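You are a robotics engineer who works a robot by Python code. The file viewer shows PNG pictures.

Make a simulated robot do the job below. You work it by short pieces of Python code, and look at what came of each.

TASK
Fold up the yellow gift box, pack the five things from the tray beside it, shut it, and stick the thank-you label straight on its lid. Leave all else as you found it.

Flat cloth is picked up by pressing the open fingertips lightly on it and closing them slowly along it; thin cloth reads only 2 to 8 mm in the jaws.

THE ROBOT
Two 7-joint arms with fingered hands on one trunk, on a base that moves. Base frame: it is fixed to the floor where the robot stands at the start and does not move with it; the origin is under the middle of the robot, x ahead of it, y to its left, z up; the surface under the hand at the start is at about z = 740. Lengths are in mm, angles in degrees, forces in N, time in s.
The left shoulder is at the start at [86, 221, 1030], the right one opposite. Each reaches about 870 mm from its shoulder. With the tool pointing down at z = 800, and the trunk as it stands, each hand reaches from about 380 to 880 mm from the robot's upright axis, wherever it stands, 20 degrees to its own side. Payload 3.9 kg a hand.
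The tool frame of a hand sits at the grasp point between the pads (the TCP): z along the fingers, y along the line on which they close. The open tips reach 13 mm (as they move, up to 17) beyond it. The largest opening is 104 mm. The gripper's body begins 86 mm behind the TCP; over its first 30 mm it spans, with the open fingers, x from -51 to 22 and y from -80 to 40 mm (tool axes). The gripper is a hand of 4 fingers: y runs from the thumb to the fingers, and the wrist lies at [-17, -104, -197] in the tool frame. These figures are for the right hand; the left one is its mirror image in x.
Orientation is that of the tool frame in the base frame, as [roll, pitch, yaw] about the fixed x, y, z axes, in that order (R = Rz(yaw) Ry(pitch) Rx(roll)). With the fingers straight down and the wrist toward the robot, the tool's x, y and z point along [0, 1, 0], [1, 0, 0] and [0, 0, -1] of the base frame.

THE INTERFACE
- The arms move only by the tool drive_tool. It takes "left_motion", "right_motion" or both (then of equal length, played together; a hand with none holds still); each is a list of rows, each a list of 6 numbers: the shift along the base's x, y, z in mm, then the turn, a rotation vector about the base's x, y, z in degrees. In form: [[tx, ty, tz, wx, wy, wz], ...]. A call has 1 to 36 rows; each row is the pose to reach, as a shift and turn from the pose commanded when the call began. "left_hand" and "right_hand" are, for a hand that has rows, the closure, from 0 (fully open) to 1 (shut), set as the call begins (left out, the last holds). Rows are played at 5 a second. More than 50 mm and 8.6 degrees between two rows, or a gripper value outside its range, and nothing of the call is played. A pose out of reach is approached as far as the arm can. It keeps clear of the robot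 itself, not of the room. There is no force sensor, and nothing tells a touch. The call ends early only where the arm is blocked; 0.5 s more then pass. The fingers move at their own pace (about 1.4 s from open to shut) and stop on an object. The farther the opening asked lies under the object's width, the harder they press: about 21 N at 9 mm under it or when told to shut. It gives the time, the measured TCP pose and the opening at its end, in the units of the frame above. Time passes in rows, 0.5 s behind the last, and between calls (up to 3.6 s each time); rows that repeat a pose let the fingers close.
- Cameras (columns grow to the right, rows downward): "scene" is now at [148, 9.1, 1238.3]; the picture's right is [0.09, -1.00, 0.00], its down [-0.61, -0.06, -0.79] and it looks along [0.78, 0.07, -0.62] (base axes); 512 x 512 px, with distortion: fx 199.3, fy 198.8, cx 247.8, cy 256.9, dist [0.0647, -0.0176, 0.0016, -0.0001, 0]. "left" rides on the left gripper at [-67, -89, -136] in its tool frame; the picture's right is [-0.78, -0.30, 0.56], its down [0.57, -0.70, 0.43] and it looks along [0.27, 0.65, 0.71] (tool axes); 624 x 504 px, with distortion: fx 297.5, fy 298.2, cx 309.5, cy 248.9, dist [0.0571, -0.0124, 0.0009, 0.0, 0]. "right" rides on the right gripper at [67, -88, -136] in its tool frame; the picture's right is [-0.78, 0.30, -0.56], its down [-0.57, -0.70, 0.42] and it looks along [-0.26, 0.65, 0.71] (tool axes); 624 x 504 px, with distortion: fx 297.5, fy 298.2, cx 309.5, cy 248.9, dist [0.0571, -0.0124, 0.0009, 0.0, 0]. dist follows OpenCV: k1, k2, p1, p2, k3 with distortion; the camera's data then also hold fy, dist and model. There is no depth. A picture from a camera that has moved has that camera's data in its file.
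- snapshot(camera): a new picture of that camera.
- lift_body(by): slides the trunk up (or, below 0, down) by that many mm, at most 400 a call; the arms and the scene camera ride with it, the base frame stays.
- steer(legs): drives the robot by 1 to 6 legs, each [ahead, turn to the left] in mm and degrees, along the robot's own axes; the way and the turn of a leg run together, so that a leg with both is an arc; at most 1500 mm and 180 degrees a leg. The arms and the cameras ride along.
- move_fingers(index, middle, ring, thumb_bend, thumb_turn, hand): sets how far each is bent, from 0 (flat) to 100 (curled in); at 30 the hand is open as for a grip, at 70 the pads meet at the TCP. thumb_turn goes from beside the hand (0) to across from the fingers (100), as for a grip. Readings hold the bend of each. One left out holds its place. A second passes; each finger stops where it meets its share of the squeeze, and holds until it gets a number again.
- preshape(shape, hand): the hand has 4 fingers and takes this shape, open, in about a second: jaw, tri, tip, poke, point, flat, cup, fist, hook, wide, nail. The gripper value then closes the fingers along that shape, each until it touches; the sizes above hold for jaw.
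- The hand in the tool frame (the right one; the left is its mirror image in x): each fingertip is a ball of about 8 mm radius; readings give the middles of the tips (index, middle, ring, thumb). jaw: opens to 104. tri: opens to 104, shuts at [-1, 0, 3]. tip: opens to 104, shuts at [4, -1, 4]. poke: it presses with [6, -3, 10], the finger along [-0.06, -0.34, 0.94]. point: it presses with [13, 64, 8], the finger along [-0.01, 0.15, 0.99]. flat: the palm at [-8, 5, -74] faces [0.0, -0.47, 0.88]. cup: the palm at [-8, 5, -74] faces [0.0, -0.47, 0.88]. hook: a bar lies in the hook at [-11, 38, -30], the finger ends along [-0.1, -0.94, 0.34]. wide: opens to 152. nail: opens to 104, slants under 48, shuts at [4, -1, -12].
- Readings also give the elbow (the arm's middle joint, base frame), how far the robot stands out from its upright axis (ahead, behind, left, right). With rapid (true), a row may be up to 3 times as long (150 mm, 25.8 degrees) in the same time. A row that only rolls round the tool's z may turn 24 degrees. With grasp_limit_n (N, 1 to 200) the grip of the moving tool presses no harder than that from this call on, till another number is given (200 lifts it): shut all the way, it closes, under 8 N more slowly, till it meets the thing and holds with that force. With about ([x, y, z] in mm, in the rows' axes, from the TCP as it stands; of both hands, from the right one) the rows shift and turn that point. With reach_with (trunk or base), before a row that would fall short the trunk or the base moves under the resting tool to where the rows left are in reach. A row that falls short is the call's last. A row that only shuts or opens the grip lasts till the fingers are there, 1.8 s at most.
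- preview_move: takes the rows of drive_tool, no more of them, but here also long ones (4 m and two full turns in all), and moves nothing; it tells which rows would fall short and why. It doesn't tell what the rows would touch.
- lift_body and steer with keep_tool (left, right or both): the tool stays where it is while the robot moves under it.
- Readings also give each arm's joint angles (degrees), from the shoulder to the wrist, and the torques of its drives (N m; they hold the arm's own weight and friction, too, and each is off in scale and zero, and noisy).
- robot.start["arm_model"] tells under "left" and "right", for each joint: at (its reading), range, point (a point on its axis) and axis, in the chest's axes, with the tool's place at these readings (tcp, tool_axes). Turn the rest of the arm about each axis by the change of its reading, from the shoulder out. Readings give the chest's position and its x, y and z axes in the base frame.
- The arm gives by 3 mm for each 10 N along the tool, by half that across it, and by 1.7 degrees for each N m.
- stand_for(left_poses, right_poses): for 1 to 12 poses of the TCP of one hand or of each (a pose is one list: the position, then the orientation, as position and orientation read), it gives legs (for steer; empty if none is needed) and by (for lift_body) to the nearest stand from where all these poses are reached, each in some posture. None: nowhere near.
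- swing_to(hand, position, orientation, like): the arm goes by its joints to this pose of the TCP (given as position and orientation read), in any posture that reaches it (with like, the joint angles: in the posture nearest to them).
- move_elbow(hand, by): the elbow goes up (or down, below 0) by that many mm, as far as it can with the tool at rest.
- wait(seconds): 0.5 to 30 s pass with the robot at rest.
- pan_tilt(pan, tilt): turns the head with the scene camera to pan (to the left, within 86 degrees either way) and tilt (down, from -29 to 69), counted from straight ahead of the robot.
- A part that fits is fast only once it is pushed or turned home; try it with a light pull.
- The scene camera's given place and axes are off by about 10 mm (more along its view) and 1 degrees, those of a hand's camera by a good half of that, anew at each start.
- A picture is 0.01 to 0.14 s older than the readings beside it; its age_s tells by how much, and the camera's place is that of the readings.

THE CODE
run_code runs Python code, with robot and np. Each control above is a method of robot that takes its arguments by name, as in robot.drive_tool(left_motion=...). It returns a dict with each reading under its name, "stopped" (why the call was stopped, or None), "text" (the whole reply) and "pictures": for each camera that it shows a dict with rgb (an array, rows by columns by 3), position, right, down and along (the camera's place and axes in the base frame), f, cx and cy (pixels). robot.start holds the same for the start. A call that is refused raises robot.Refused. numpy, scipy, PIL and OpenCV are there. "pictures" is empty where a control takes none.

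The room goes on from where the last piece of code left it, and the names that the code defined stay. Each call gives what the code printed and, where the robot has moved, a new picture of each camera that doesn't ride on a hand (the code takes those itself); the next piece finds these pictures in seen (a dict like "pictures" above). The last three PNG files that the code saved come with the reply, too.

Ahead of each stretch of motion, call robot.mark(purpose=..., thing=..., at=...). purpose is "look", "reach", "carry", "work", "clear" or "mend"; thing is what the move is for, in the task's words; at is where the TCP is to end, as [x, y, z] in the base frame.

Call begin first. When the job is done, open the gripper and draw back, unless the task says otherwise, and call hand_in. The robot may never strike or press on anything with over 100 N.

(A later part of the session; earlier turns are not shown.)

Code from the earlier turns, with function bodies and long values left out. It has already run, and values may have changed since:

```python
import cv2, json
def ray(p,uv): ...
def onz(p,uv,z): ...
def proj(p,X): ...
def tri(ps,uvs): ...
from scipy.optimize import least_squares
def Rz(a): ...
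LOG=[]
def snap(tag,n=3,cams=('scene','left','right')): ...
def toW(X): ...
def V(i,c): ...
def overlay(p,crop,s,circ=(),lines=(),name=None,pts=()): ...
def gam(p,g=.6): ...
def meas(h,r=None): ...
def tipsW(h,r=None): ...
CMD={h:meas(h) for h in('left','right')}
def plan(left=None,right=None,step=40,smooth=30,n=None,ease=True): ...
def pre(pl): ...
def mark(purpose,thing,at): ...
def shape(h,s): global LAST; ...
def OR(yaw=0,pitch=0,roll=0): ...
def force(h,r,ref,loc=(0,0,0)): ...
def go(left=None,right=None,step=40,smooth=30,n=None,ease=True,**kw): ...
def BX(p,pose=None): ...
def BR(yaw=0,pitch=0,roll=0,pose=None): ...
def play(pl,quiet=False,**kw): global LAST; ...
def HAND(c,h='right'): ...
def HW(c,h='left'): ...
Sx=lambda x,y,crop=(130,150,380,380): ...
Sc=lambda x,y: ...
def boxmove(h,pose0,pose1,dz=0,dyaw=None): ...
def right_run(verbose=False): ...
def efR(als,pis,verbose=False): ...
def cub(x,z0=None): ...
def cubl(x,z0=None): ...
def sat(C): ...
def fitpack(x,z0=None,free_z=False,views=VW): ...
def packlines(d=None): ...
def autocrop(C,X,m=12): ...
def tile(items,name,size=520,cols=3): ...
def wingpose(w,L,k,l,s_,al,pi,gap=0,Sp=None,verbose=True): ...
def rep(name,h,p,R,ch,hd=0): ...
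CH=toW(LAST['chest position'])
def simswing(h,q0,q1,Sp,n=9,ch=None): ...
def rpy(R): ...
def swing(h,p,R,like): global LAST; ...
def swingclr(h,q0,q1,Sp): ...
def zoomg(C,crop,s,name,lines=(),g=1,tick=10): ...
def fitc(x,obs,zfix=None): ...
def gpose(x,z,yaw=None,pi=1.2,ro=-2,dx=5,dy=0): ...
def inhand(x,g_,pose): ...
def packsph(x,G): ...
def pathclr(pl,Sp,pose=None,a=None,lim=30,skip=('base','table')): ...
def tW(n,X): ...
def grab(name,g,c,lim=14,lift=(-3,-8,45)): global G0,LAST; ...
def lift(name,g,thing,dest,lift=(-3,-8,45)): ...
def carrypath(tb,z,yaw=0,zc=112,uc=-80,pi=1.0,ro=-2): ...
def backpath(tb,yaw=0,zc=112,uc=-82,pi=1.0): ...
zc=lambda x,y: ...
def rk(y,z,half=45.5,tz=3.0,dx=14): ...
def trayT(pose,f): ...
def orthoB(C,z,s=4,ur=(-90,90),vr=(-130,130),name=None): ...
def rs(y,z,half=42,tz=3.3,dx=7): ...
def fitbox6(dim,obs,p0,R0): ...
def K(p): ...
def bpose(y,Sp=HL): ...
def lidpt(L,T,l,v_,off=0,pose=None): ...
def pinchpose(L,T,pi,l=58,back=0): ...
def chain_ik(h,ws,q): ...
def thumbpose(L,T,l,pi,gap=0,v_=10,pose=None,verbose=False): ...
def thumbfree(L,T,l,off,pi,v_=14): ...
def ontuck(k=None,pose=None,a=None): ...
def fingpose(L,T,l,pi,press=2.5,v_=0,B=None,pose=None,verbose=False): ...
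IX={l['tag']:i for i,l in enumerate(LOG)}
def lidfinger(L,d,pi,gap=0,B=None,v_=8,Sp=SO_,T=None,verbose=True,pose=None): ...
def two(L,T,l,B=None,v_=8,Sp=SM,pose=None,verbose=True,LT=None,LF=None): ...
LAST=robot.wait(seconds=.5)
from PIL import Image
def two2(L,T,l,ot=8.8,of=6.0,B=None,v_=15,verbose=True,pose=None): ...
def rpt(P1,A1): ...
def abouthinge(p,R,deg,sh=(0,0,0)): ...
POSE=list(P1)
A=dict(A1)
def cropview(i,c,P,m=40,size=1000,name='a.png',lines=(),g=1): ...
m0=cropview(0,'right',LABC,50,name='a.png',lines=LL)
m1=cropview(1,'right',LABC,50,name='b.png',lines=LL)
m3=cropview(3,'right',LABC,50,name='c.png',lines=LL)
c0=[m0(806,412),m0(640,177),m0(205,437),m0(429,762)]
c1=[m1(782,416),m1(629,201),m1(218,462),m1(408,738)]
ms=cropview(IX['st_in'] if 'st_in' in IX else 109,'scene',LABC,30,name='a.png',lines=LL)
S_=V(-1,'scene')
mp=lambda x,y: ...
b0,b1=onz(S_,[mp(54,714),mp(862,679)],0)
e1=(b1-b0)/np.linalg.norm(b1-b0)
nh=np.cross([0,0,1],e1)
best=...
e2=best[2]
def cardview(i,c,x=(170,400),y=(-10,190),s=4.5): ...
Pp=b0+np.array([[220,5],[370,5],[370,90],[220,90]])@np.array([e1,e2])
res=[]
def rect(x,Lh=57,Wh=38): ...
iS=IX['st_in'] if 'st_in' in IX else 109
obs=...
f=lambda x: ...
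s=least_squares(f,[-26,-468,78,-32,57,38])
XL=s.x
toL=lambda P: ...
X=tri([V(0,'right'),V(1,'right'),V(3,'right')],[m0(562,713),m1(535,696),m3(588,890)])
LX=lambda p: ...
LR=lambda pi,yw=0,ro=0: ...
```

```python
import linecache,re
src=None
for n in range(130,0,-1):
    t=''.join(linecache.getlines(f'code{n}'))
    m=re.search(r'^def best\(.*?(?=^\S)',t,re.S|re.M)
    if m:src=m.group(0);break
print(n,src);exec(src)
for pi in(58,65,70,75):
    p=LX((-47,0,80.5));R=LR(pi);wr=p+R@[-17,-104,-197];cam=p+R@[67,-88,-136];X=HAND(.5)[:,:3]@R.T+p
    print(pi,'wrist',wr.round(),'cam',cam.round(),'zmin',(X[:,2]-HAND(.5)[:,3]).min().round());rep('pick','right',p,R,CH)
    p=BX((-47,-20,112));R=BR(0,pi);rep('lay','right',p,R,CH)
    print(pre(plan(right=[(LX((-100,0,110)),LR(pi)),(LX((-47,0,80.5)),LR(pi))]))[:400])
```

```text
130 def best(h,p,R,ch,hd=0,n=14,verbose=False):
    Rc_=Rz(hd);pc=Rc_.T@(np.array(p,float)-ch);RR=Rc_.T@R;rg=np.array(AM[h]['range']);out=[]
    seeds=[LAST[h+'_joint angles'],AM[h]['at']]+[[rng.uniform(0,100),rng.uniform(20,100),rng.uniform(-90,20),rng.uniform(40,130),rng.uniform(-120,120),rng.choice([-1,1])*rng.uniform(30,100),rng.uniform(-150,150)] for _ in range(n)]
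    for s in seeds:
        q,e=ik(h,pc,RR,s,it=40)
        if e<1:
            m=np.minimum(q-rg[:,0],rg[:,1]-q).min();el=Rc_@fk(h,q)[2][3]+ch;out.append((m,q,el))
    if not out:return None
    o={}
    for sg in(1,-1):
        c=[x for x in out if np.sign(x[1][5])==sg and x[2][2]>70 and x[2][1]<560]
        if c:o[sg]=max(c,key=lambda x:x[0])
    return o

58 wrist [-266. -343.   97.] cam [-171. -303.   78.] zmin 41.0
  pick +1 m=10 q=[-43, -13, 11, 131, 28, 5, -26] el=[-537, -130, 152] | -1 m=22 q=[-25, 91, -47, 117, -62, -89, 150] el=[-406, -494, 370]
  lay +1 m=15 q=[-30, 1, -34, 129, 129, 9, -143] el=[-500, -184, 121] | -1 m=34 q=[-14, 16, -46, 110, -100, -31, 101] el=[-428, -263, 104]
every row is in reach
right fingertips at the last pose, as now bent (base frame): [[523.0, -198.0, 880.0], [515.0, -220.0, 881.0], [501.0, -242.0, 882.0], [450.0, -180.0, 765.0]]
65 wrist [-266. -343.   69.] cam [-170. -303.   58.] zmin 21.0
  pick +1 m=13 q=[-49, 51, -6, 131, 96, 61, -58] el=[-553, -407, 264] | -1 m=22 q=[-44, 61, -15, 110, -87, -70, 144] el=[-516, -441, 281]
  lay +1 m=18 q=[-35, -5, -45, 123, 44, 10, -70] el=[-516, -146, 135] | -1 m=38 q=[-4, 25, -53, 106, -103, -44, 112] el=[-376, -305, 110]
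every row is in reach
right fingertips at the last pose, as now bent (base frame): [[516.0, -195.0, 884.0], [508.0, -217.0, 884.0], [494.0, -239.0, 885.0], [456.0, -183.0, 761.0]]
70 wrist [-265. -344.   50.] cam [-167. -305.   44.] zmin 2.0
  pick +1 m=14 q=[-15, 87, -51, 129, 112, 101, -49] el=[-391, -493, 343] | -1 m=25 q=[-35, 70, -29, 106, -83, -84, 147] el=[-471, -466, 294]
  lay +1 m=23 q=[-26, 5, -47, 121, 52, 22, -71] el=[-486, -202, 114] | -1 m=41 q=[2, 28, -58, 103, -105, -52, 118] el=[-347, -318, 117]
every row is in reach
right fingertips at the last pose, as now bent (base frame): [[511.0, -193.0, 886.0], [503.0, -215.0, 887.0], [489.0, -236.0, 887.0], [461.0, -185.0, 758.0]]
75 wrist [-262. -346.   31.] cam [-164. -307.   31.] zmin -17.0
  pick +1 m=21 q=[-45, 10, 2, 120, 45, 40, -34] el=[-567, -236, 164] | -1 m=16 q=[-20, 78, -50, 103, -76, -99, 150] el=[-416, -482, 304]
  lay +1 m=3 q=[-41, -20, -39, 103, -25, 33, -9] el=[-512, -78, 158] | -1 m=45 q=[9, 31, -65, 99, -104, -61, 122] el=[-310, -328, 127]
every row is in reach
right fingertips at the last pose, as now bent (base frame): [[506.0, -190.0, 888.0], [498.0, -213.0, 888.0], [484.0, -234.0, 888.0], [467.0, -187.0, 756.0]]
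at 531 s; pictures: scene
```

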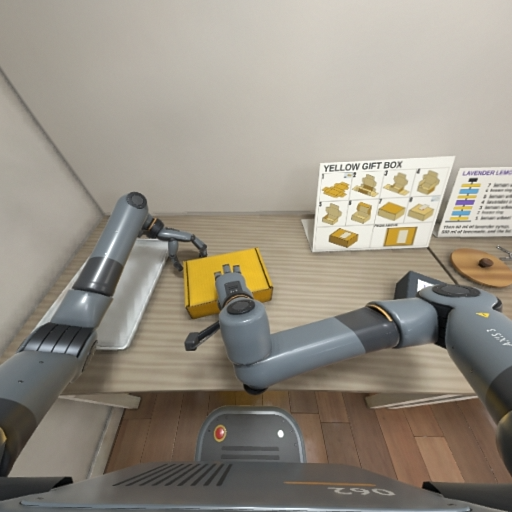

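```python
RLc=CMD['left'][1];yv=Rz(POSE[2]).T@RLc;print(yv.round(2),np.degrees(np.arctan2(yv[1,1],yv[0,1])).round(),np.degrees(np.arcsin(yv[2,1])).round())
nB=Rz(POSE[2])@[1,0,0];vB=Rz(POSE[2])@[0,1,0]
A['T']=88
RLp=BR(-65,12)
wl=[(CMD['left'][0]+14*nB+8*vB+[0,0,12],RLc),(CMD['left'][0]+14*nB+8*vB+[0,0,75],RLc),(BX((55,75,150)),BR(-65,25))]
wr=[(CMD['right'][0]+[-12,-40,32],BR(-3,18)),(np.array([-85,-200,140.]),OR(-12,48)),(LX((-135,25,100)),LR(66)),(LX((-108,0,81)),LR(68))]
pl=plan(left=wl,right=wr,step=36,smooth=40);print(len(pl['right']));print(pre(pl))
print(pathclr(pl['left'],HW(.6,'left'),skip=('base',)),pathclr(pl['right'],HAND(.3),skip=('base',),lim=50))
q=chain_ik('right',pl['right'][::3]+pl['right'][-1:],LAST['right_joint angles'])
q=chain_ik('left',pl['left'][::5]+pl['left'][-1:]+[(BX((40,-20,94)),RLp)],LAST['left_joint angles'])
```

```text
[[ 0.84  0.26 -0.48]
 [ 0.22 -0.97 -0.13]
 [-0.5   0.   -0.87]] -75.0 0.0
18
right hand would fall short: row 6, 7, 8, 9, 10, 11, 12, 13, 14, 15, 16, 17, 18 (row 6: the arm would meet the robot's body; short by 32.0 mm and 5.0 degrees; another posture of the arm reaches the last pose; with reach_with the robot looks for a place from which the rows are in reach)
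left fingertips at the last pose, as now bent (base frame): [[587.0, 402.0, 903.0], [601.0, 417.0, 904.0], [616.0, 434.0, 907.0], [543.0, 457.0, 872.0]]
right fingertips at the last pose, as now bent (base frame): [[457.0, -169.0, 886.0], [449.0, -192.0, 886.0], [435.0, -213.0, 887.0], [404.0, -160.0, 760.0]]
{'B': (5.7, 12, 0), 'L': (16.4, 12, 2), 'oL': (9.7, 51, 0), 'sL': (17.9, 47, 0), 'iL': (18.3, 51, 0), 'eBL': (12.1, 51, 0), 'wL': (23.5, 50, 0)} {'F': (31.6, 25, 0), 'L': (23.0, 25, 0), 'T': (30.5, 25, 0), 'table': (25.7, 64, 17)}
   [-101.   -1.  107.] [ 50.  40. -87. 135.  -2. -93.  92.] 0.0 el [-143. -335.  244.]
   [-135.  -70.  133.] [  1.  31. -64. 141. -40. -83.  59.] 0.2 el [-355. -332.  123.]
   [-173. -156.  136.] [-63.  -4. -46. 141. -69. -19.  37.] 3.9 el [-613. -122.  224.]
   [-212. -243.  138.] [ -61.   21.  -19.  141. -104.  -25.  109.] 0.1 el [-629. -259.  237.]
   [-255. -325.  119.] [ -62.   31.   -9.  132. -112.  -43.  134.] 0.0 el [-626. -312.  264.]
   [-294. -406.   97.] [ -60.   33.   -3.  120. -115.  -55.  147.] 0.0 el [-617. -323.  257.]
   [-294. -438.   81.] [ -56.   34.   -1.  113. -116.  -57.  152.] 0.0 el [-603. -335.  246.]
   [ 95. 102.  59.] [ 35.  27.  -6.  75.  77. -98. -31.] 0.2 el [-175.  348.  192.]
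   [101. 105. 129.] [  36.   29.   -2.   83.   79. -102.  -25.] 0.1 el [-170.  359.  203.]
   [ 80.  92. 139.] [ 22.  28.   1. 105.  72. -90. -23.] 0.0 el [-231.  365.  159.]
   [ 60.  78. 148.] [  9.  23.   1. 122.  62. -76. -26.] 0.0 el [-296.  354.  126.]
   [ 55.  75. 150.] [  6.  22.  -0. 126.  59. -73. -27.] 0.0 el [-312.  348.  120.]
   [ 40. -20.  94.] [ 14.  18. -20. 117.  38. -74. -14.] 0.0 el [-269.  316.  121.]
at 531 s; pictures: scene
```

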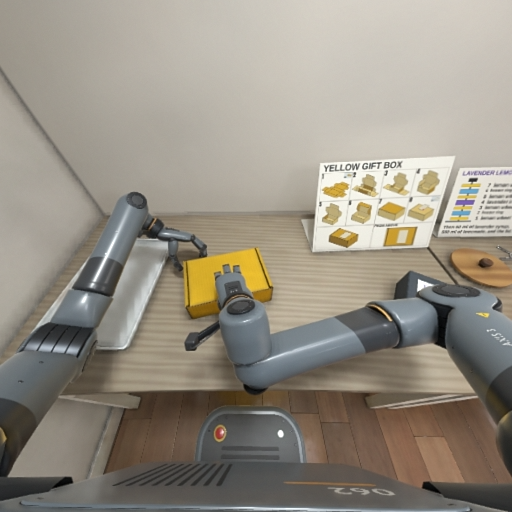

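```python
wl=[(CMD['left'][0]+14*nB+8*vB+[0,0,12],RLc),(CMD['left'][0]+14*nB+8*vB+[0,0,75],RLc),(BX((55,80,140)),BR(-72,0,10))]
wr=[(CMD['right'][0]+[10,-50,28],BR(-3,26)),(np.array([-12,-170,120.]),OR(-5,55)),(np.array([-65,-325,100.]),OR(-22,66)),(LX((-105,0,81)),LR(68))]
pl=plan(left=wl,right=wr,step=36,smooth=40);print(len(pl['right']));print(pre(pl))
print(pathclr(pl['left'],HW(.6,'left'),skip=('base',)),pathclr(pl['right'],HAND(.3),skip=('base',),lim=50))
q=chain_ik('right',pl['right'][::2]+pl['right'][-1:],LAST['right_joint angles'])
q=chain_ik('left',pl['left'][::5]+pl['left'][-1:]+[(BX((40,-20,94)),BR(-72,0,0))],LAST['left_joint angles'])
```

```text
18
every row is in reach
left fingertips at the last pose, as now bent (base frame): [[583.0, 403.0, 875.0], [599.0, 416.0, 880.0], [615.0, 430.0, 887.0], [542.0, 469.0, 878.0]]
right fingertips at the last pose, as now bent (base frame): [[460.0, -170.0, 886.0], [452.0, -193.0, 886.0], [438.0, -214.0, 887.0], [406.0, -161.0, 760.0]]
{'B': (5.6, 12, 0), 'L': (16.2, 12, 2), 'oL': (9.6, 51, 0), 'sL': (17.8, 47, 0), 'iL': (18.2, 51, 0), 'eBL': (12.0, 51, 0), 'wL': (23.4, 50, 0)} {'F': (33.9, 25, 0), 'L': (20.9, 25, 0), 'T': (32.0, 25, 0), 'table': (25.5, 64, 17)}
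   [-95.  -1. 104.] [ 50.  40. -88. 134.  -4. -91.  93.] 0.0 el [-143. -336.  245.]
   [-98. -41. 124.] [ 48.  48. -92. 139. -18. -90.  96.] 0.1 el [-162. -374.  258.]
   [-109. -104.  125.] [ 44.  59. -97. 140. -36. -89. 104.] 0.0 el [-199. -418.  274.]
   [-121. -168.  122.] [  39.   69. -100.  137.  -52.  -90.  114.] 0.0 el [-235. -450.  295.]
   [-135. -231.  119.] [  35.   75. -101.  132.  -62.  -94.  125.] 0.1 el [-263. -468.  313.]
   [-169. -287.  112.] [  30.   80. -102.  129.  -67. -100.  131.] 0.1 el [-287. -479.  325.]
   [-204. -341.  104.] [  26.   83. -103.  124.  -68. -107.  138.] 0.0 el [-306. -485.  334.]
   [-245. -392.   94.] [  19.   86. -100.  120.  -67. -112.  145.] 0.0 el [-329. -490.  340.]
   [-282. -430.   84.] [   3.   88.  -86.  116.  -67. -112.  150.] 0.1 el [-364. -493.  343.]
   [-292. -440.   81.] [  -1.   88.  -83.  115.  -67. -112.  151.] 0.0 el [-372. -493.  344.]
   [ 95. 102.  59.] [ 35.  27.  -6.  75.  77. -98. -31.] 0.2 el [-175.  348.  192.]
   [101. 106. 128.] [  37.   29.   -4.   82.   78. -103.  -25.] 0.1 el [-166.  358.  206.]
   [ 80.  94. 134.] [ 28.  31.  -7. 103.  68. -96. -22.] 0.0 el [-206.  371.  180.]
   [ 60.  83. 139.] [ 20.  32. -12. 120.  53. -89. -20.] 0.0 el [-242.  382.  163.]
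   [ 55.  80. 140.] [ 19.  33. -14. 123.  48. -87. -20.] 0.0 el [-250.  384.  160.]
   [ 40. -20.  94.] [ 25.  24. -25. 111.  46. -83. -12.] 0.0 el [-216.  333.  153.]
at 531 s; pictures: scene
```

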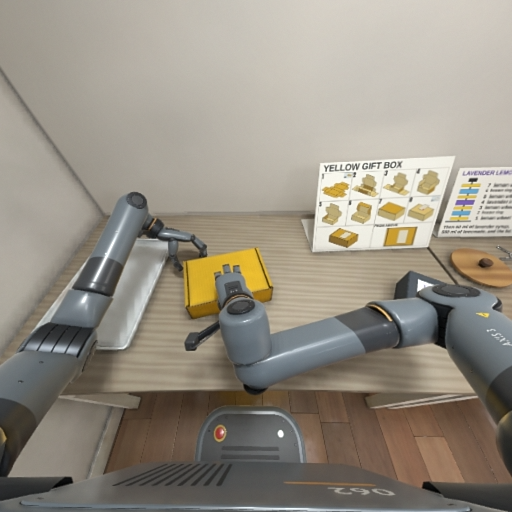

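```python
mark('reach','the thank-you label',wr[-1][0])
shape('right','tri')
play(pl,right_hand=.5,grasp_limit_n=14)
snap('lab_pre')
p,R=meas('right');print(((tipsW('right')-p)@R).round(1));print(toL(tipsW('right')))
LL=[np.r_[rect(XL),rect(XL)[:1]]]
overlay(gam(V(-1,'right'),.8),(0,0,624,504),1.8,lines=LL,name='a.png');overlay(V(-1,'left'),(0,0,624,504),1.8,lines=LL,name='b.png');zoomg(V(-1,'scene'),(352,240,512,400),6,'c.png',lines=LL)
```

```text
t=536.4 stop=None
 left: p=[ 95.8 173.5 140.8] err=[ 0.3 -1.1  0.8] [-0.1  0.2 -0.1] w=60.7 bend=[47.0, 47.0, 47.0, 47.0, 100.0] elbow=[-247.  398.  167.]
    tips=[[108.0, 136.6, 135.8], [125.1, 147.7, 140.1], [142.9, 158.8, 146.3], [75.7, 207.6, 137.8]]
    q=[18.3, 36.8, -14.8, 124.3, 50.6, -84.8, -17.6] tq=[15.78, 4.21, 5.76, 6.46, -0.42, 0.78, 0.31]
 right: p=[-118.  -413.6   80.4] err=[-1.3  0.1 -0.6] [0.1 0.  0.1] w=52.1 bend=[50.0, 50.0, 95.0, 50.0, 100.0] elbow=[-386. -496.  340.]
    tips=[[-99.1, -413.5, 109.6], [-109.7, -432.7, 110.3], [-178.3, -411.9, 94.4], [-126.5, -408.6, 47.0]]
    q=[-6.4, 87.4, -76.3, 115.3, -69.2, -109.8, 150.5] tq=[1.82, 10.4, 2.57, 2.99, -0.47, -1.01, 0.06]
[[  9.9  33.1   3.9]
 [-12.   34.1   4.4]
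 [-29.6  -6.8 -54. ]
 [ -0.1 -34.7   3.4]]
[[ -90.1    9.3  109.6]
 [ -89.2  -12.6  110.3]
 [-158.6  -30.3   94.4]
 [-116.    -0.7   47. ]]
at 536 s; pictures: scene, a.png, b.png, c.png
```

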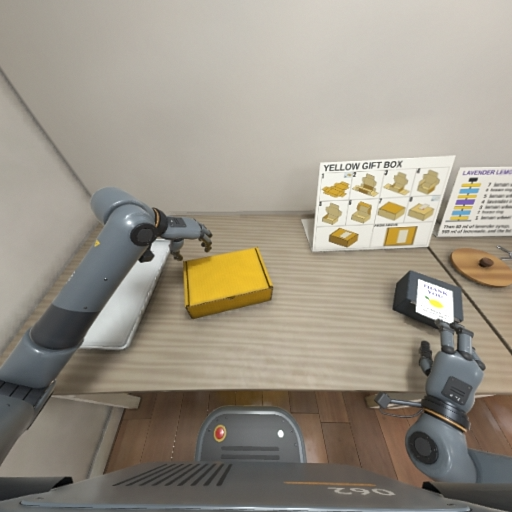

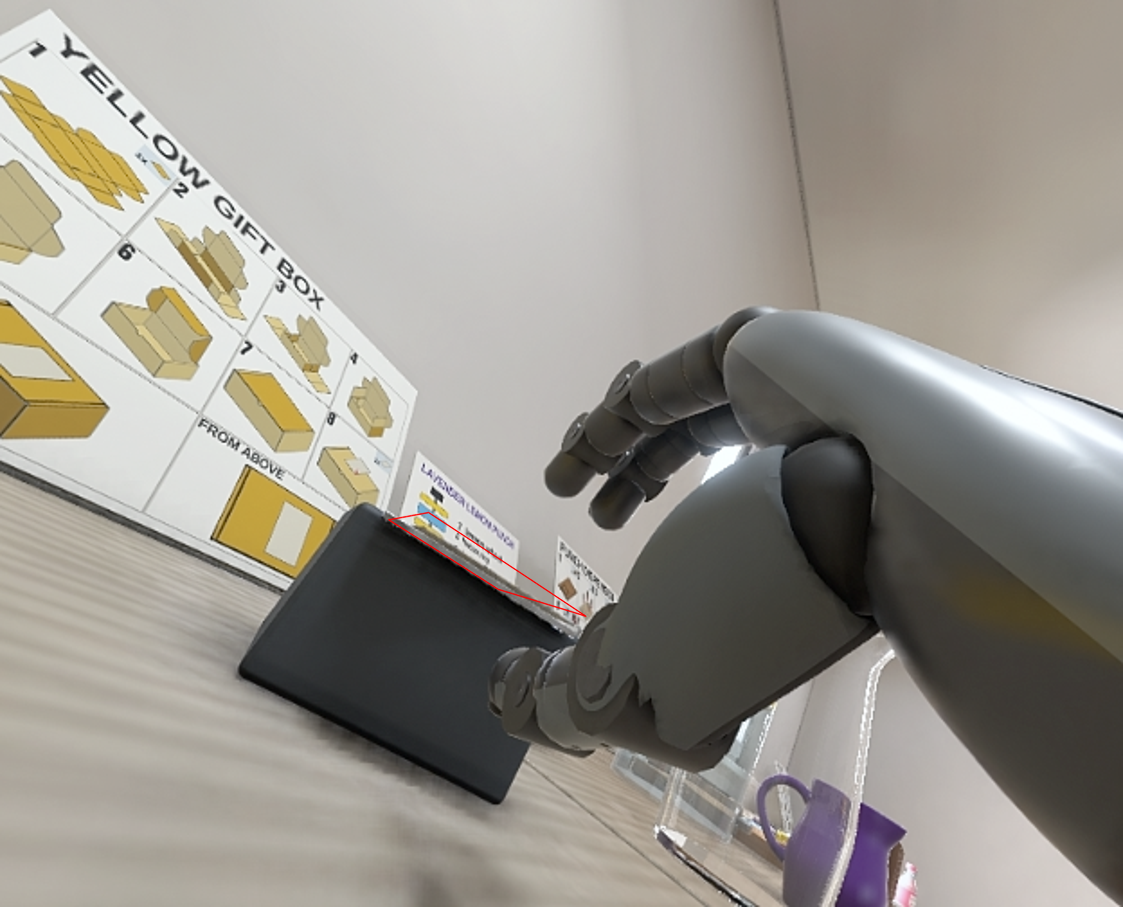

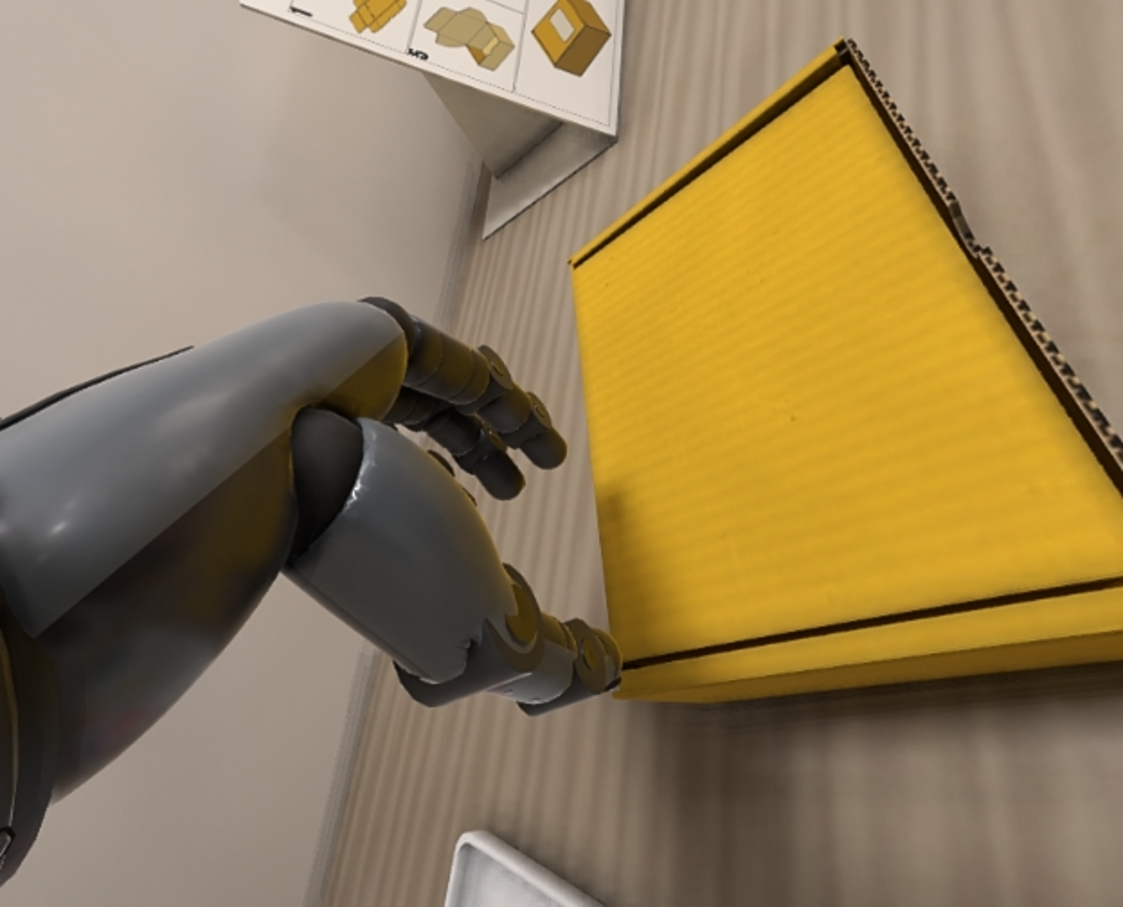

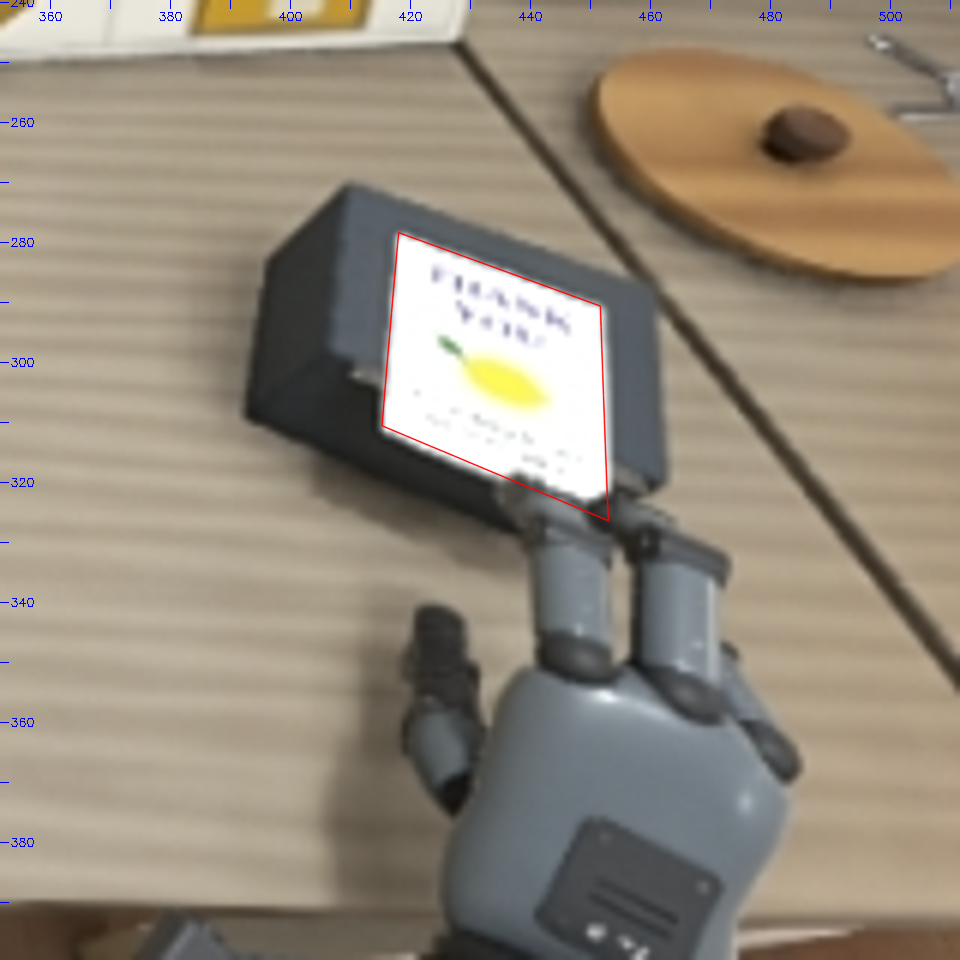

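```python
def boxl(x0,x1,y0,y1,z0,z1):
    L=[[LX((x0,y0,z)),LX((x1,y0,z)),LX((x1,y1,z)),LX((x0,y1,z)),LX((x0,y0,z))] for z in(z0,z1)]
    return L+[[LX((x,y,z0)),LX((x,y,z1))] for x in(x0,x1) for y in(y0,y1)]
DL=boxl(-22.5,82,-57.5,57.5,0,78)+boxl(-32,-23,-49.5,49.5,77,78)
zoomg(V(-1,'right'),(180,250,350,380),6.5,'a.png',g=.8);zoomg(V(-1,'right'),(120,250,350,460),5,'b.png',lines=LL+DL,g=.7)
```

```text
at 536 s; pictures: a.png, b.png
```

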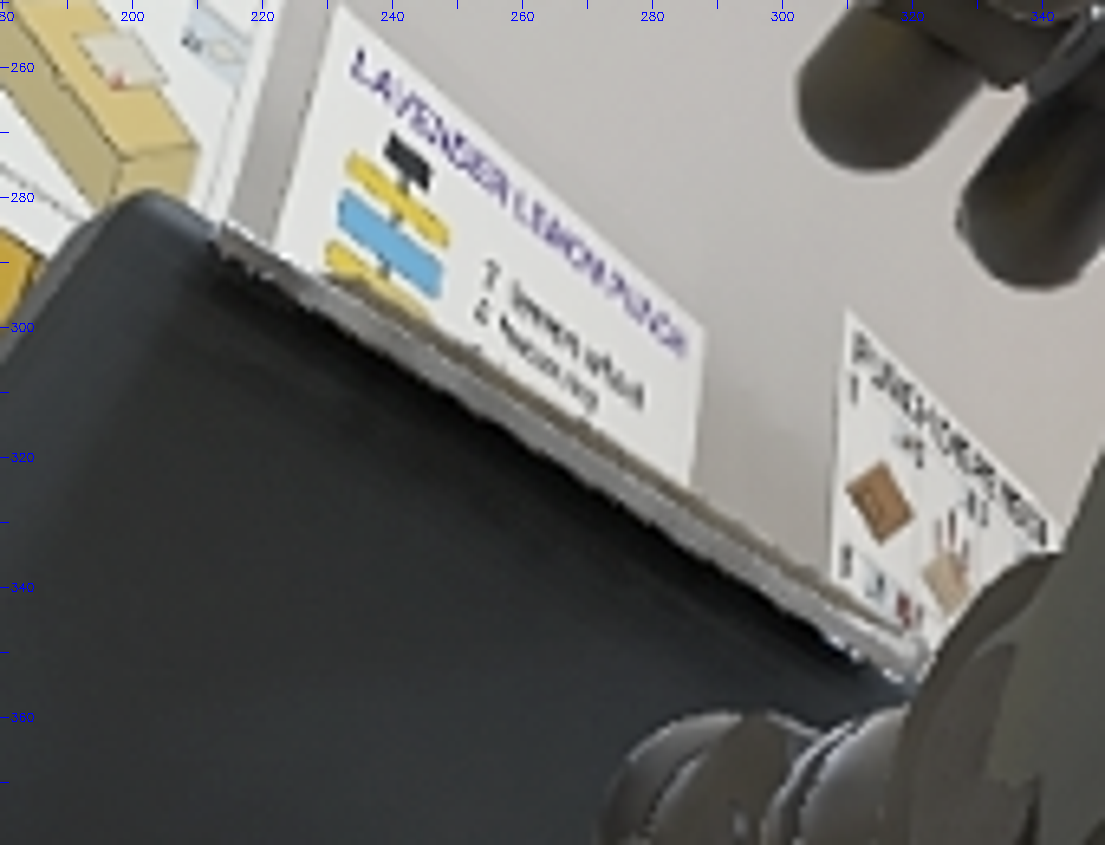

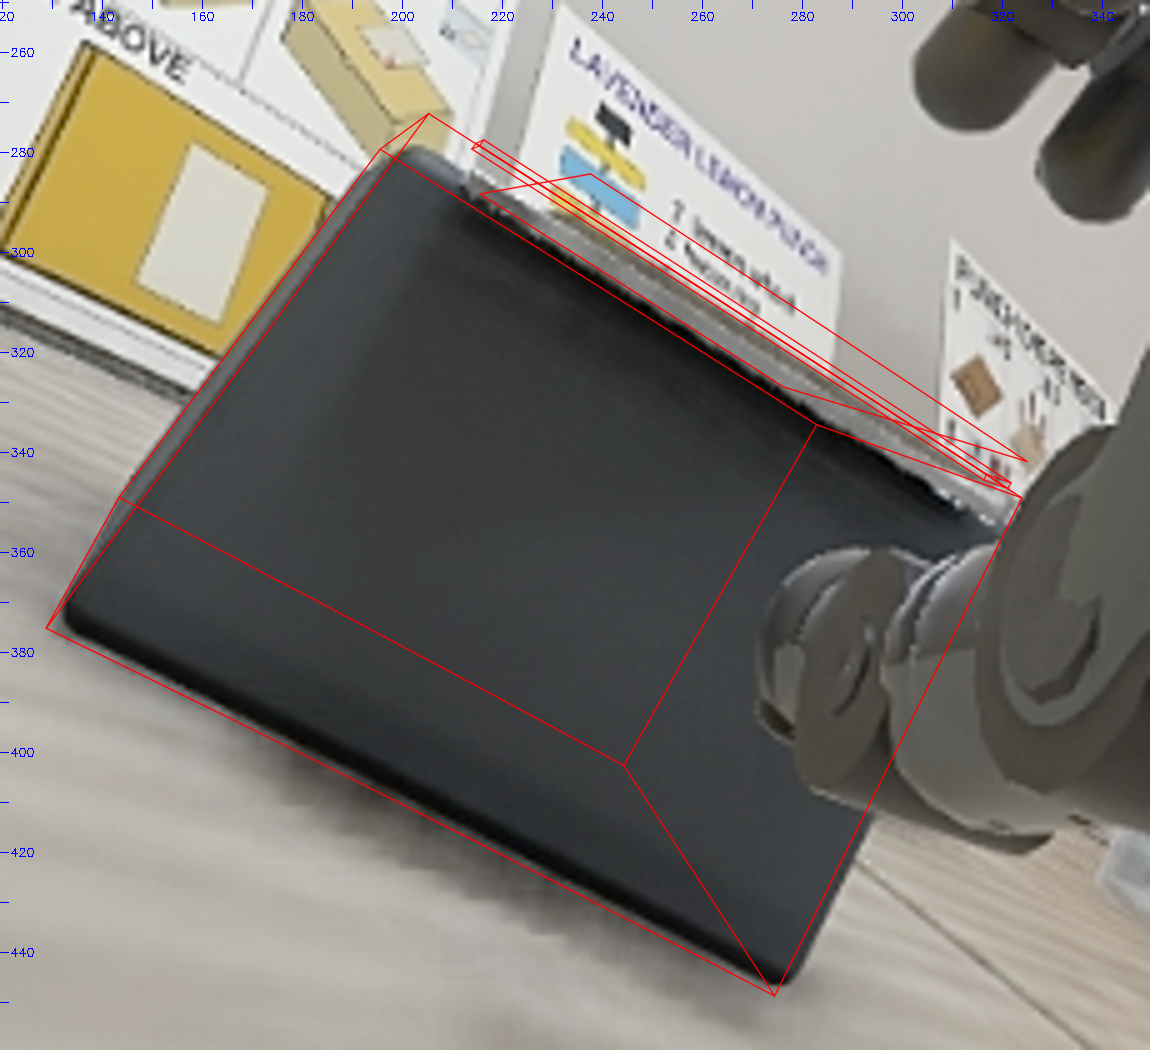

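```python
ma=lambda x,y:np.array([(x+.5)/6.5-.5+180,(y+.5)/6.5-.5+250]);mc=lambda x,y:np.array([(x+.5)/6-.5+352,(y+.5)/6-.5+240])
Rn,Sn=V(-1,'right'),V(-1,'scene')
obs2=[(Rn,2,ma(358,272)),(Rn,3,ma(922,636)),(Sn,0,mc(602,305)),(Sn,1,mc(397,232)),(Sn,2,mc(380,428)),(V(iS,'scene'),3,ms(657,709))]
for ob in(obs2,obs2+obs[:10]):
    f=lambda x:np.concatenate([proj(p,rect(x,57,38)[k])[0]-uv for p,k,uv in ob])
    s=least_squares(f,XL[:4]);print(s.x.round(1),s.fun.round(1),toL(s.x[:3]))
    if ob is obs2:XL2=s.x
print(toL(tri([Rn,Sn],[ma(358,272),mc(380,428)])[0]),toL(tri([Rn,V(0,'right')],[ma(358,272),c0[2]])[0]),toL(tri([Rn,V(0,'right')],[ma(922,636),c0[3]])[0]))
print('bar',toL(tri([Rn,V(0,'right')],[ma(222,220),m0(288,321)])[0]))
```

```text
[ -24.3 -472.1   74.7  -31.3] [ 0.1 -0.2  0.9  0.6 -0.4  0.   0.1 -0.1  0.  -0.7 -1.5 -1.3] [ 4.3 -2.1 74.7]
[ -25.8 -469.4   74.9  -31.1] [-0.6 -1.7  1.2 -0.  -1.1  0.4 -0.7  0.3 -0.6 -0.1 -2.1 -0.7  0.1  0.3 -0.5  0.2 -0.2  0.1  0.3 -0.2  0.5  0.7  0.8  1.   0.9  1.1  1.4  1.1 -1.6 -0.5 -0.5
 -0.7] [ 1.6 -0.5 74.9]
[-54.4  36.   74.4] [-55.3  36.9  74.3] [-55.3 -38.3  74.5]
bar [-31.1  49.   73.8]
at 536 s; pictures: none, as the robot has not moved
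```

```python
XL=np.array([-25.8,-469.4,74.6,-31.1,57,38]);LL=[np.r_[rect(XL),rect(XL)[:1]]]
pg=LX((-46,1,76.3));Rg=LR(68)
mark('reach','the thank-you label',pg)
go(right=[(LX((-80,1,77)),Rg),(pg,Rg)],step=14,smooth=10,right_hand=.72,quiet=True)
print(toL(tipsW('right')));REF=LAST
snap('lab_at',n=1)
play({'right':[(pg,Rg)]*2},right_hand=1.0,grasp_limit_n=12)
snap('lab_grip')
p,R=meas('right');print(((tipsW('right')-p)@R).round(1));print(toL(tipsW('right')));print(force('right',LAST,REF))
zoomg(V(-1,'right'),(120,200,400,460),4,'a.png',g=.7,lines=LL);zoomg(V(-1,'scene'),(372,250,492,370),8,'c.png',lines=LL)
```

```text
[[ -35.8    9.7   94.3]
 [ -36.5  -10.7   94.7]
 [-100.3  -28.4   89.7]
 [ -52.9    1.2   56.4]]
t=539.9 stop=None
 left: p=[ 95.8 173.8 140.7] err=[ 0.4 -0.8  0.7] [-0.2  0.1 -0.1] w=60.7 bend=[47.0, 47.0, 47.0, 47.0, 100.0] elbow=[-244.  399.  171.]
    tips=[[108.0, 136.9, 135.8], [125.1, 148.0, 140.1], [143.0, 159.1, 146.3], [75.8, 207.9, 137.6]]
    q=[18.5, 36.8, -14.7, 124.3, 50.8, -84.9, -17.5] tq=[14.98, 3.97, 5.65, 6.65, -0.49, 0.85, 0.34]
 right: p=[ -63.7 -444.5   76.4] err=[1.  0.3 0.1] [-0.  -0.2  0. ] w=0.3 bend=[70.0, 71.0, 97.0, 69.0, 100.0] elbow=[-377. -494.  338.]
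    tips=[[-55.1, -441.0, 80.0], [-64.3, -457.3, 79.5], [-126.9, -441.8, 90.5], [-64.3, -444.5, 67.8]]
    q=[-4.6, 87.2, -69.8, 109.9, -65.1, -101.2, 152.2] tq=[2.24, 9.9, 2.75, 1.64, -0.36, -0.41, 0.11]
[[  7.4   5.4   3.8]
 [-11.3   5.1   4.5]
 [-30.3  -7.5 -56.8]
 [ -0.4  -8.2   2.7]]
[[ -39.8    9.2   80. ]
 [ -39.2   -9.5   79.5]
 [-100.8  -28.6   90.5]
 [ -45.9    1.4   67.8]]
[ 1.5 -1.1  2.6]
at 540 s; pictures: scene, a.png, c.png
```

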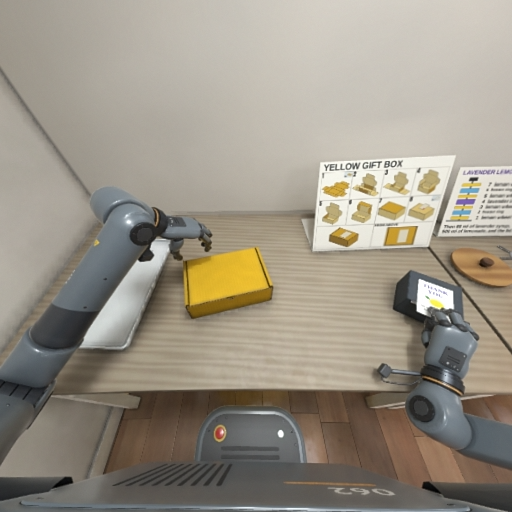

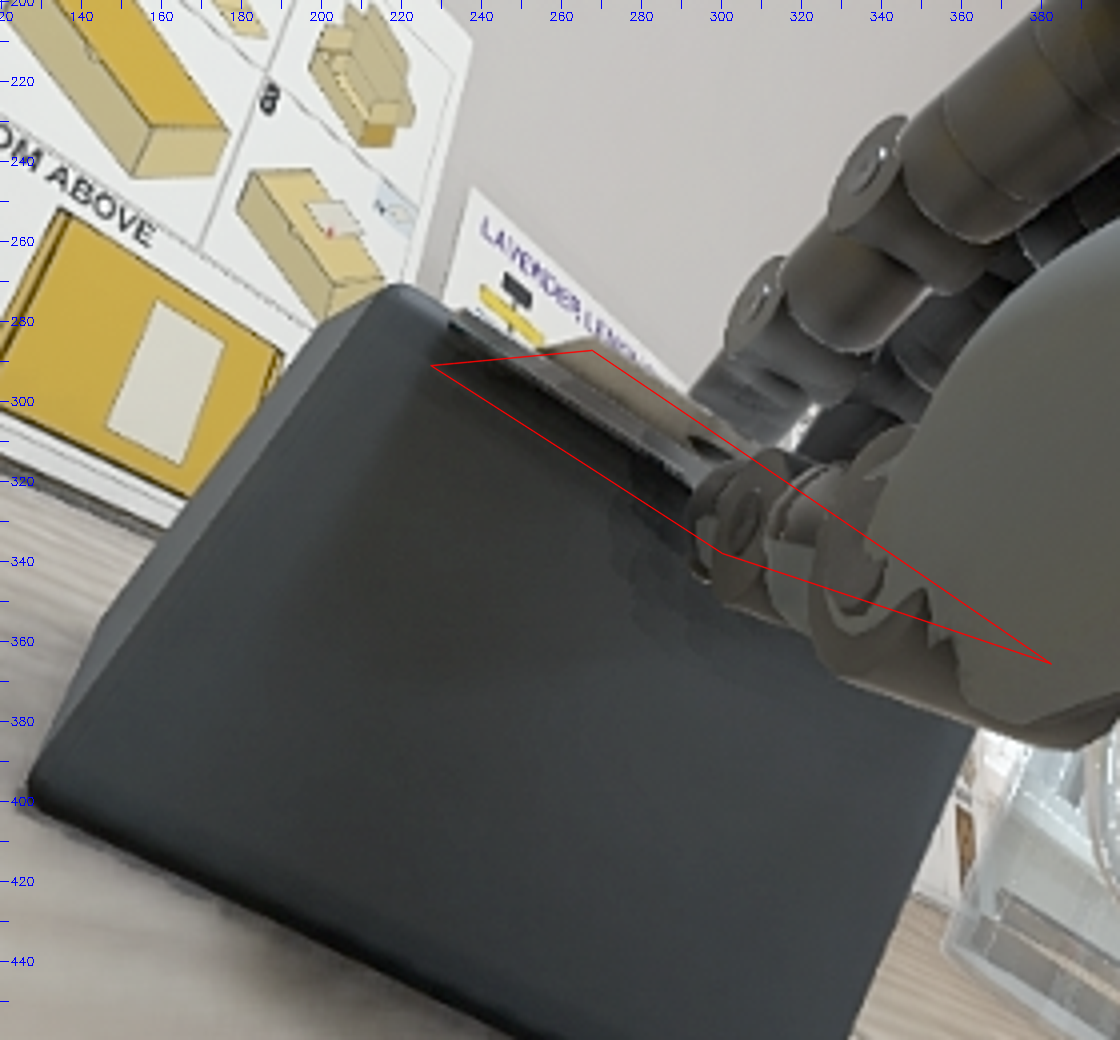

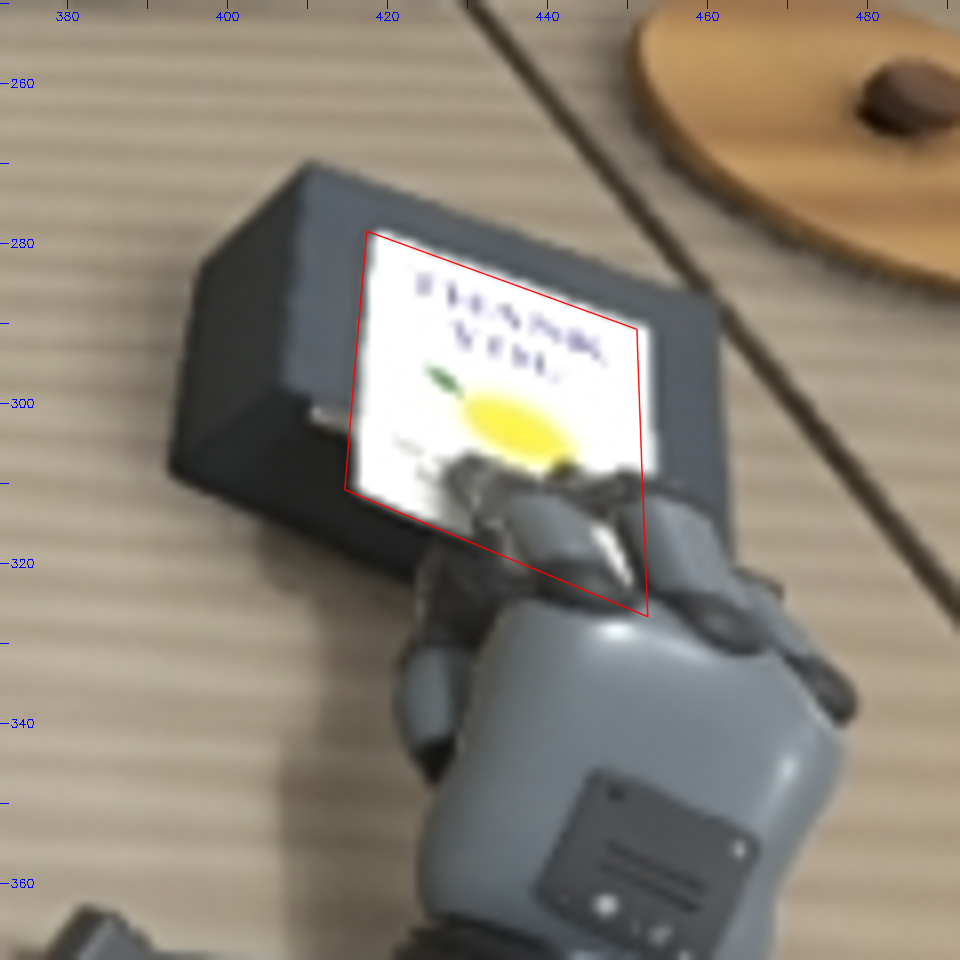

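```python
REF=LAST
t1=LX((-58,1,88))
mark('carry','the thank-you label',t1)
go(right=[(t1,Rg)],n=4,ease=False)
snap('lab_peel1')
p,R=meas('right');print(((tipsW('right')-p)@R).round(1));print(force('right',LAST,REF))
zoomg(V(-1,'right'),(120,200,400,460),4,'a.png',g=.7,lines=LL);zoomg(V(-1,'scene'),(372,250,492,370),8,'c.png',lines=LL)
```

```text
t=541.2 stop=None
 left: p=[ 95.8 173.6 140.8] err=[ 0.3 -1.   0.8] [-0.2  0.1 -0.1] w=60.7 bend=[47.0, 47.0, 47.0, 47.0, 100.0] elbow=[-244.  399.  171.]
    tips=[[108.0, 136.7, 135.9], [125.1, 147.8, 140.2], [142.9, 158.9, 146.4], [75.7, 207.7, 137.7]]
    q=[18.5, 36.8, -14.7, 124.3, 50.8, -84.9, -17.5] tq=[15.15, 3.99, 5.61, 6.63, -0.48, 0.87, 0.34]
 right: p=[ -75.4 -438.1   88.1] err=[-0.5  0.5  0.1] [ 0.1 -0.1  0. ] w=0.3 bend=[71.0, 71.0, 100.0, 69.0, 100.0] elbow=[-377. -496.  350.]
    tips=[[-66.9, -434.6, 91.7], [-77.5, -449.8, 90.4], [-143.5, -432.6, 107.1], [-75.6, -437.4, 81.0]]
    q=[-6.0, 89.5, -69.7, 113.3, -65.2, -102.8, 151.8] tq=[1.94, 11.06, 3.42, 2.25, -0.5, -1.05, 0.13]
[[  7.4   5.4   3.8]
 [-11.1   3.7   3.1]
 [-30.4  -5.3 -63.8]
 [  0.5  -6.8   2.2]]
[ 1.4  0.3 -2.7]
at 541 s; pictures: scene, a.png, c.png
```

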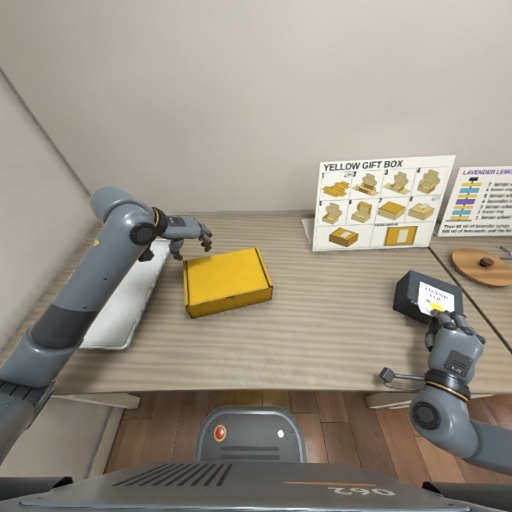

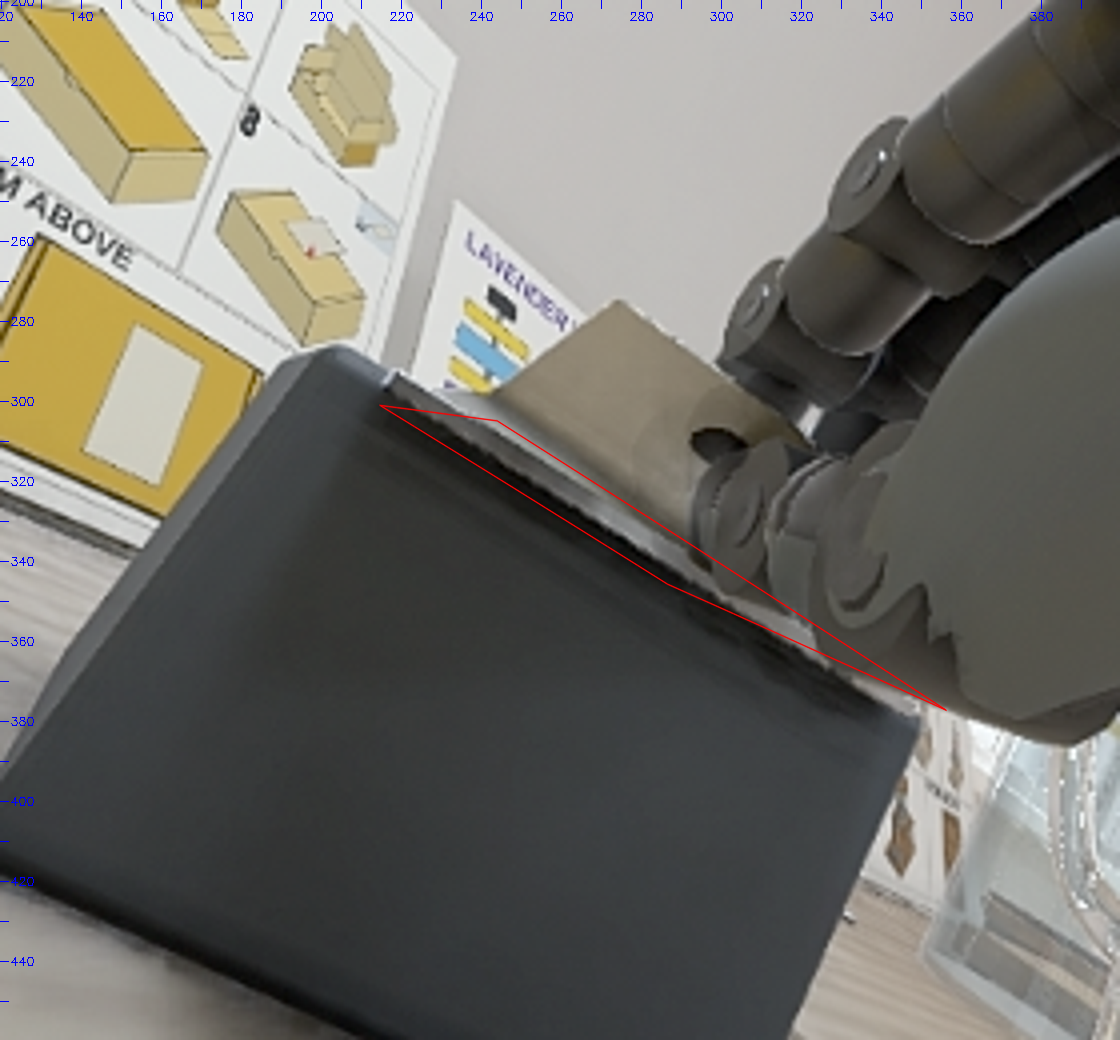

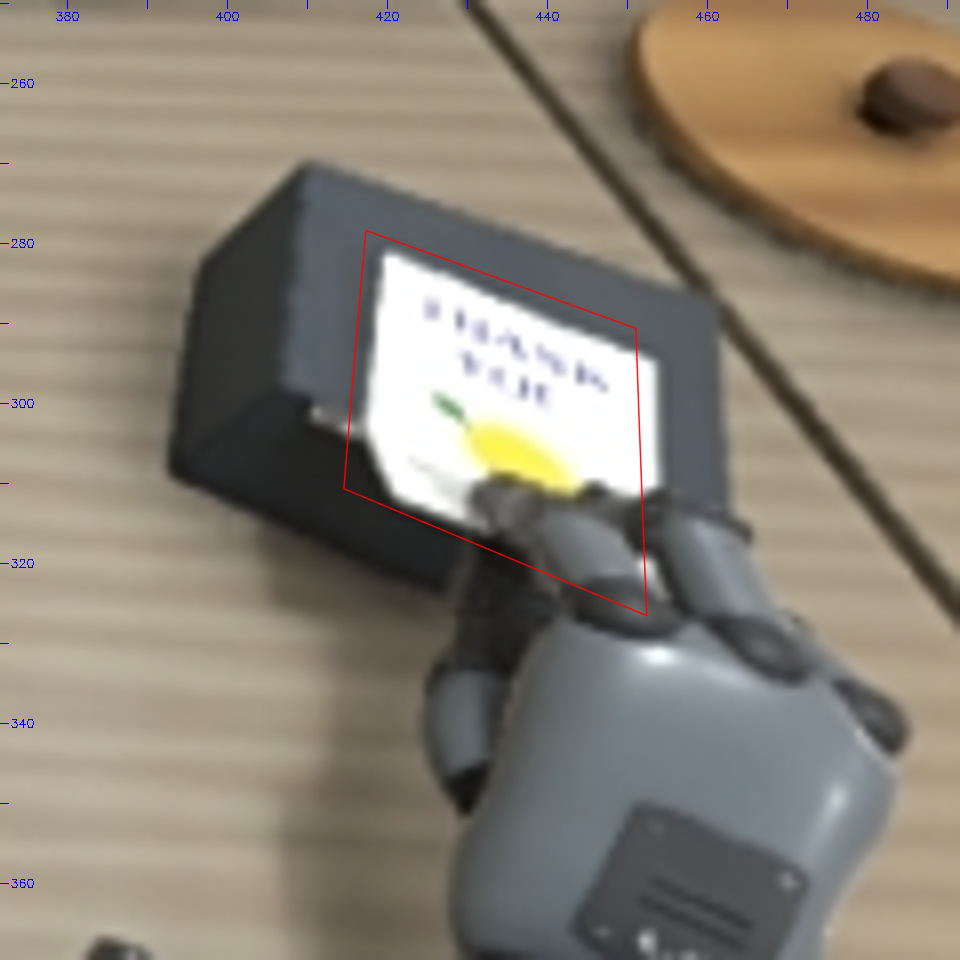

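```python
wr=[(LX((-66,3,110)),LR(70)),(LX((-68,22,145)),LR(76,3))]
pl=plan(right=wr,step=14,smooth=15);print(pre(pl)[:300])
mark('carry','the thank-you label',wr[-1][0])
go(right=wr,step=14,smooth=15)
snap('lab_up')
p,R=meas('right');print(((tipsW('right')-p)@R).round(1))
zoomg(V(-1,'right'),(120,200,400,460),4,'a.png',g=.7);zoomg(V(-1,'scene'),(372,240,512,380),7,'c.png');overlay(V(-1,'left'),(0,0,624,504),1.8,name='b.png');
```

```text
every row is in reach
right fingertips at the last pose, as now bent (base frame): [[485.0, -164.0, 890.0], [477.0, -180.0, 889.0], [408.0, -175.0, 897.0], [478.0, -169.0, 879.0]]
t=542.8 stop=None
 left: p=[ 96.  173.6 140.7] err=[ 0.5 -1.   0.7] [-0.2  0.1 -0.1] w=60.7 bend=[47.0, 47.0, 47.0, 47.0, 100.0] elbow=[-244.  399.  171.]
    tips=[[108.2, 136.7, 135.8], [125.3, 147.7, 140.1], [143.1, 158.9, 146.3], [75.9, 207.6, 137.6]]
    q=[18.5, 36.8, -14.7, 124.3, 50.8, -84.9, -17.5] tq=[15.15, 3.94, 5.65, 6.65, -0.49, 0.85, 0.35]
 right: p=[ -73.6 -416.6  144.1] err=[-0.9 -1.2 -0.9] [-0.2 -0.2  0.1] w=0.3 bend=[71.0, 71.0, 100.0, 69.0, 100.0] elbow=[-378. -497.  367.]
    tips=[[-65.7, -412.4, 148.5], [-74.7, -428.8, 145.8], [-144.4, -412.4, 154.8], [-73.0, -416.3, 136.3]]
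    q=[-6.2, 93.2, -67.8, 118.5, -70.7, -108.2, 148.7] tq=[2.83, 11.16, 3.96, 2.69, -0.32, -0.83, 0.1]
[[  7.4   5.4   3.8]
 [-11.3   2.7   4.2]
 [-29.5  -5.  -65.2]
 [  0.6  -7.5   2.2]]
at 543 s; pictures: scene, a.png, c.png, b.png
```

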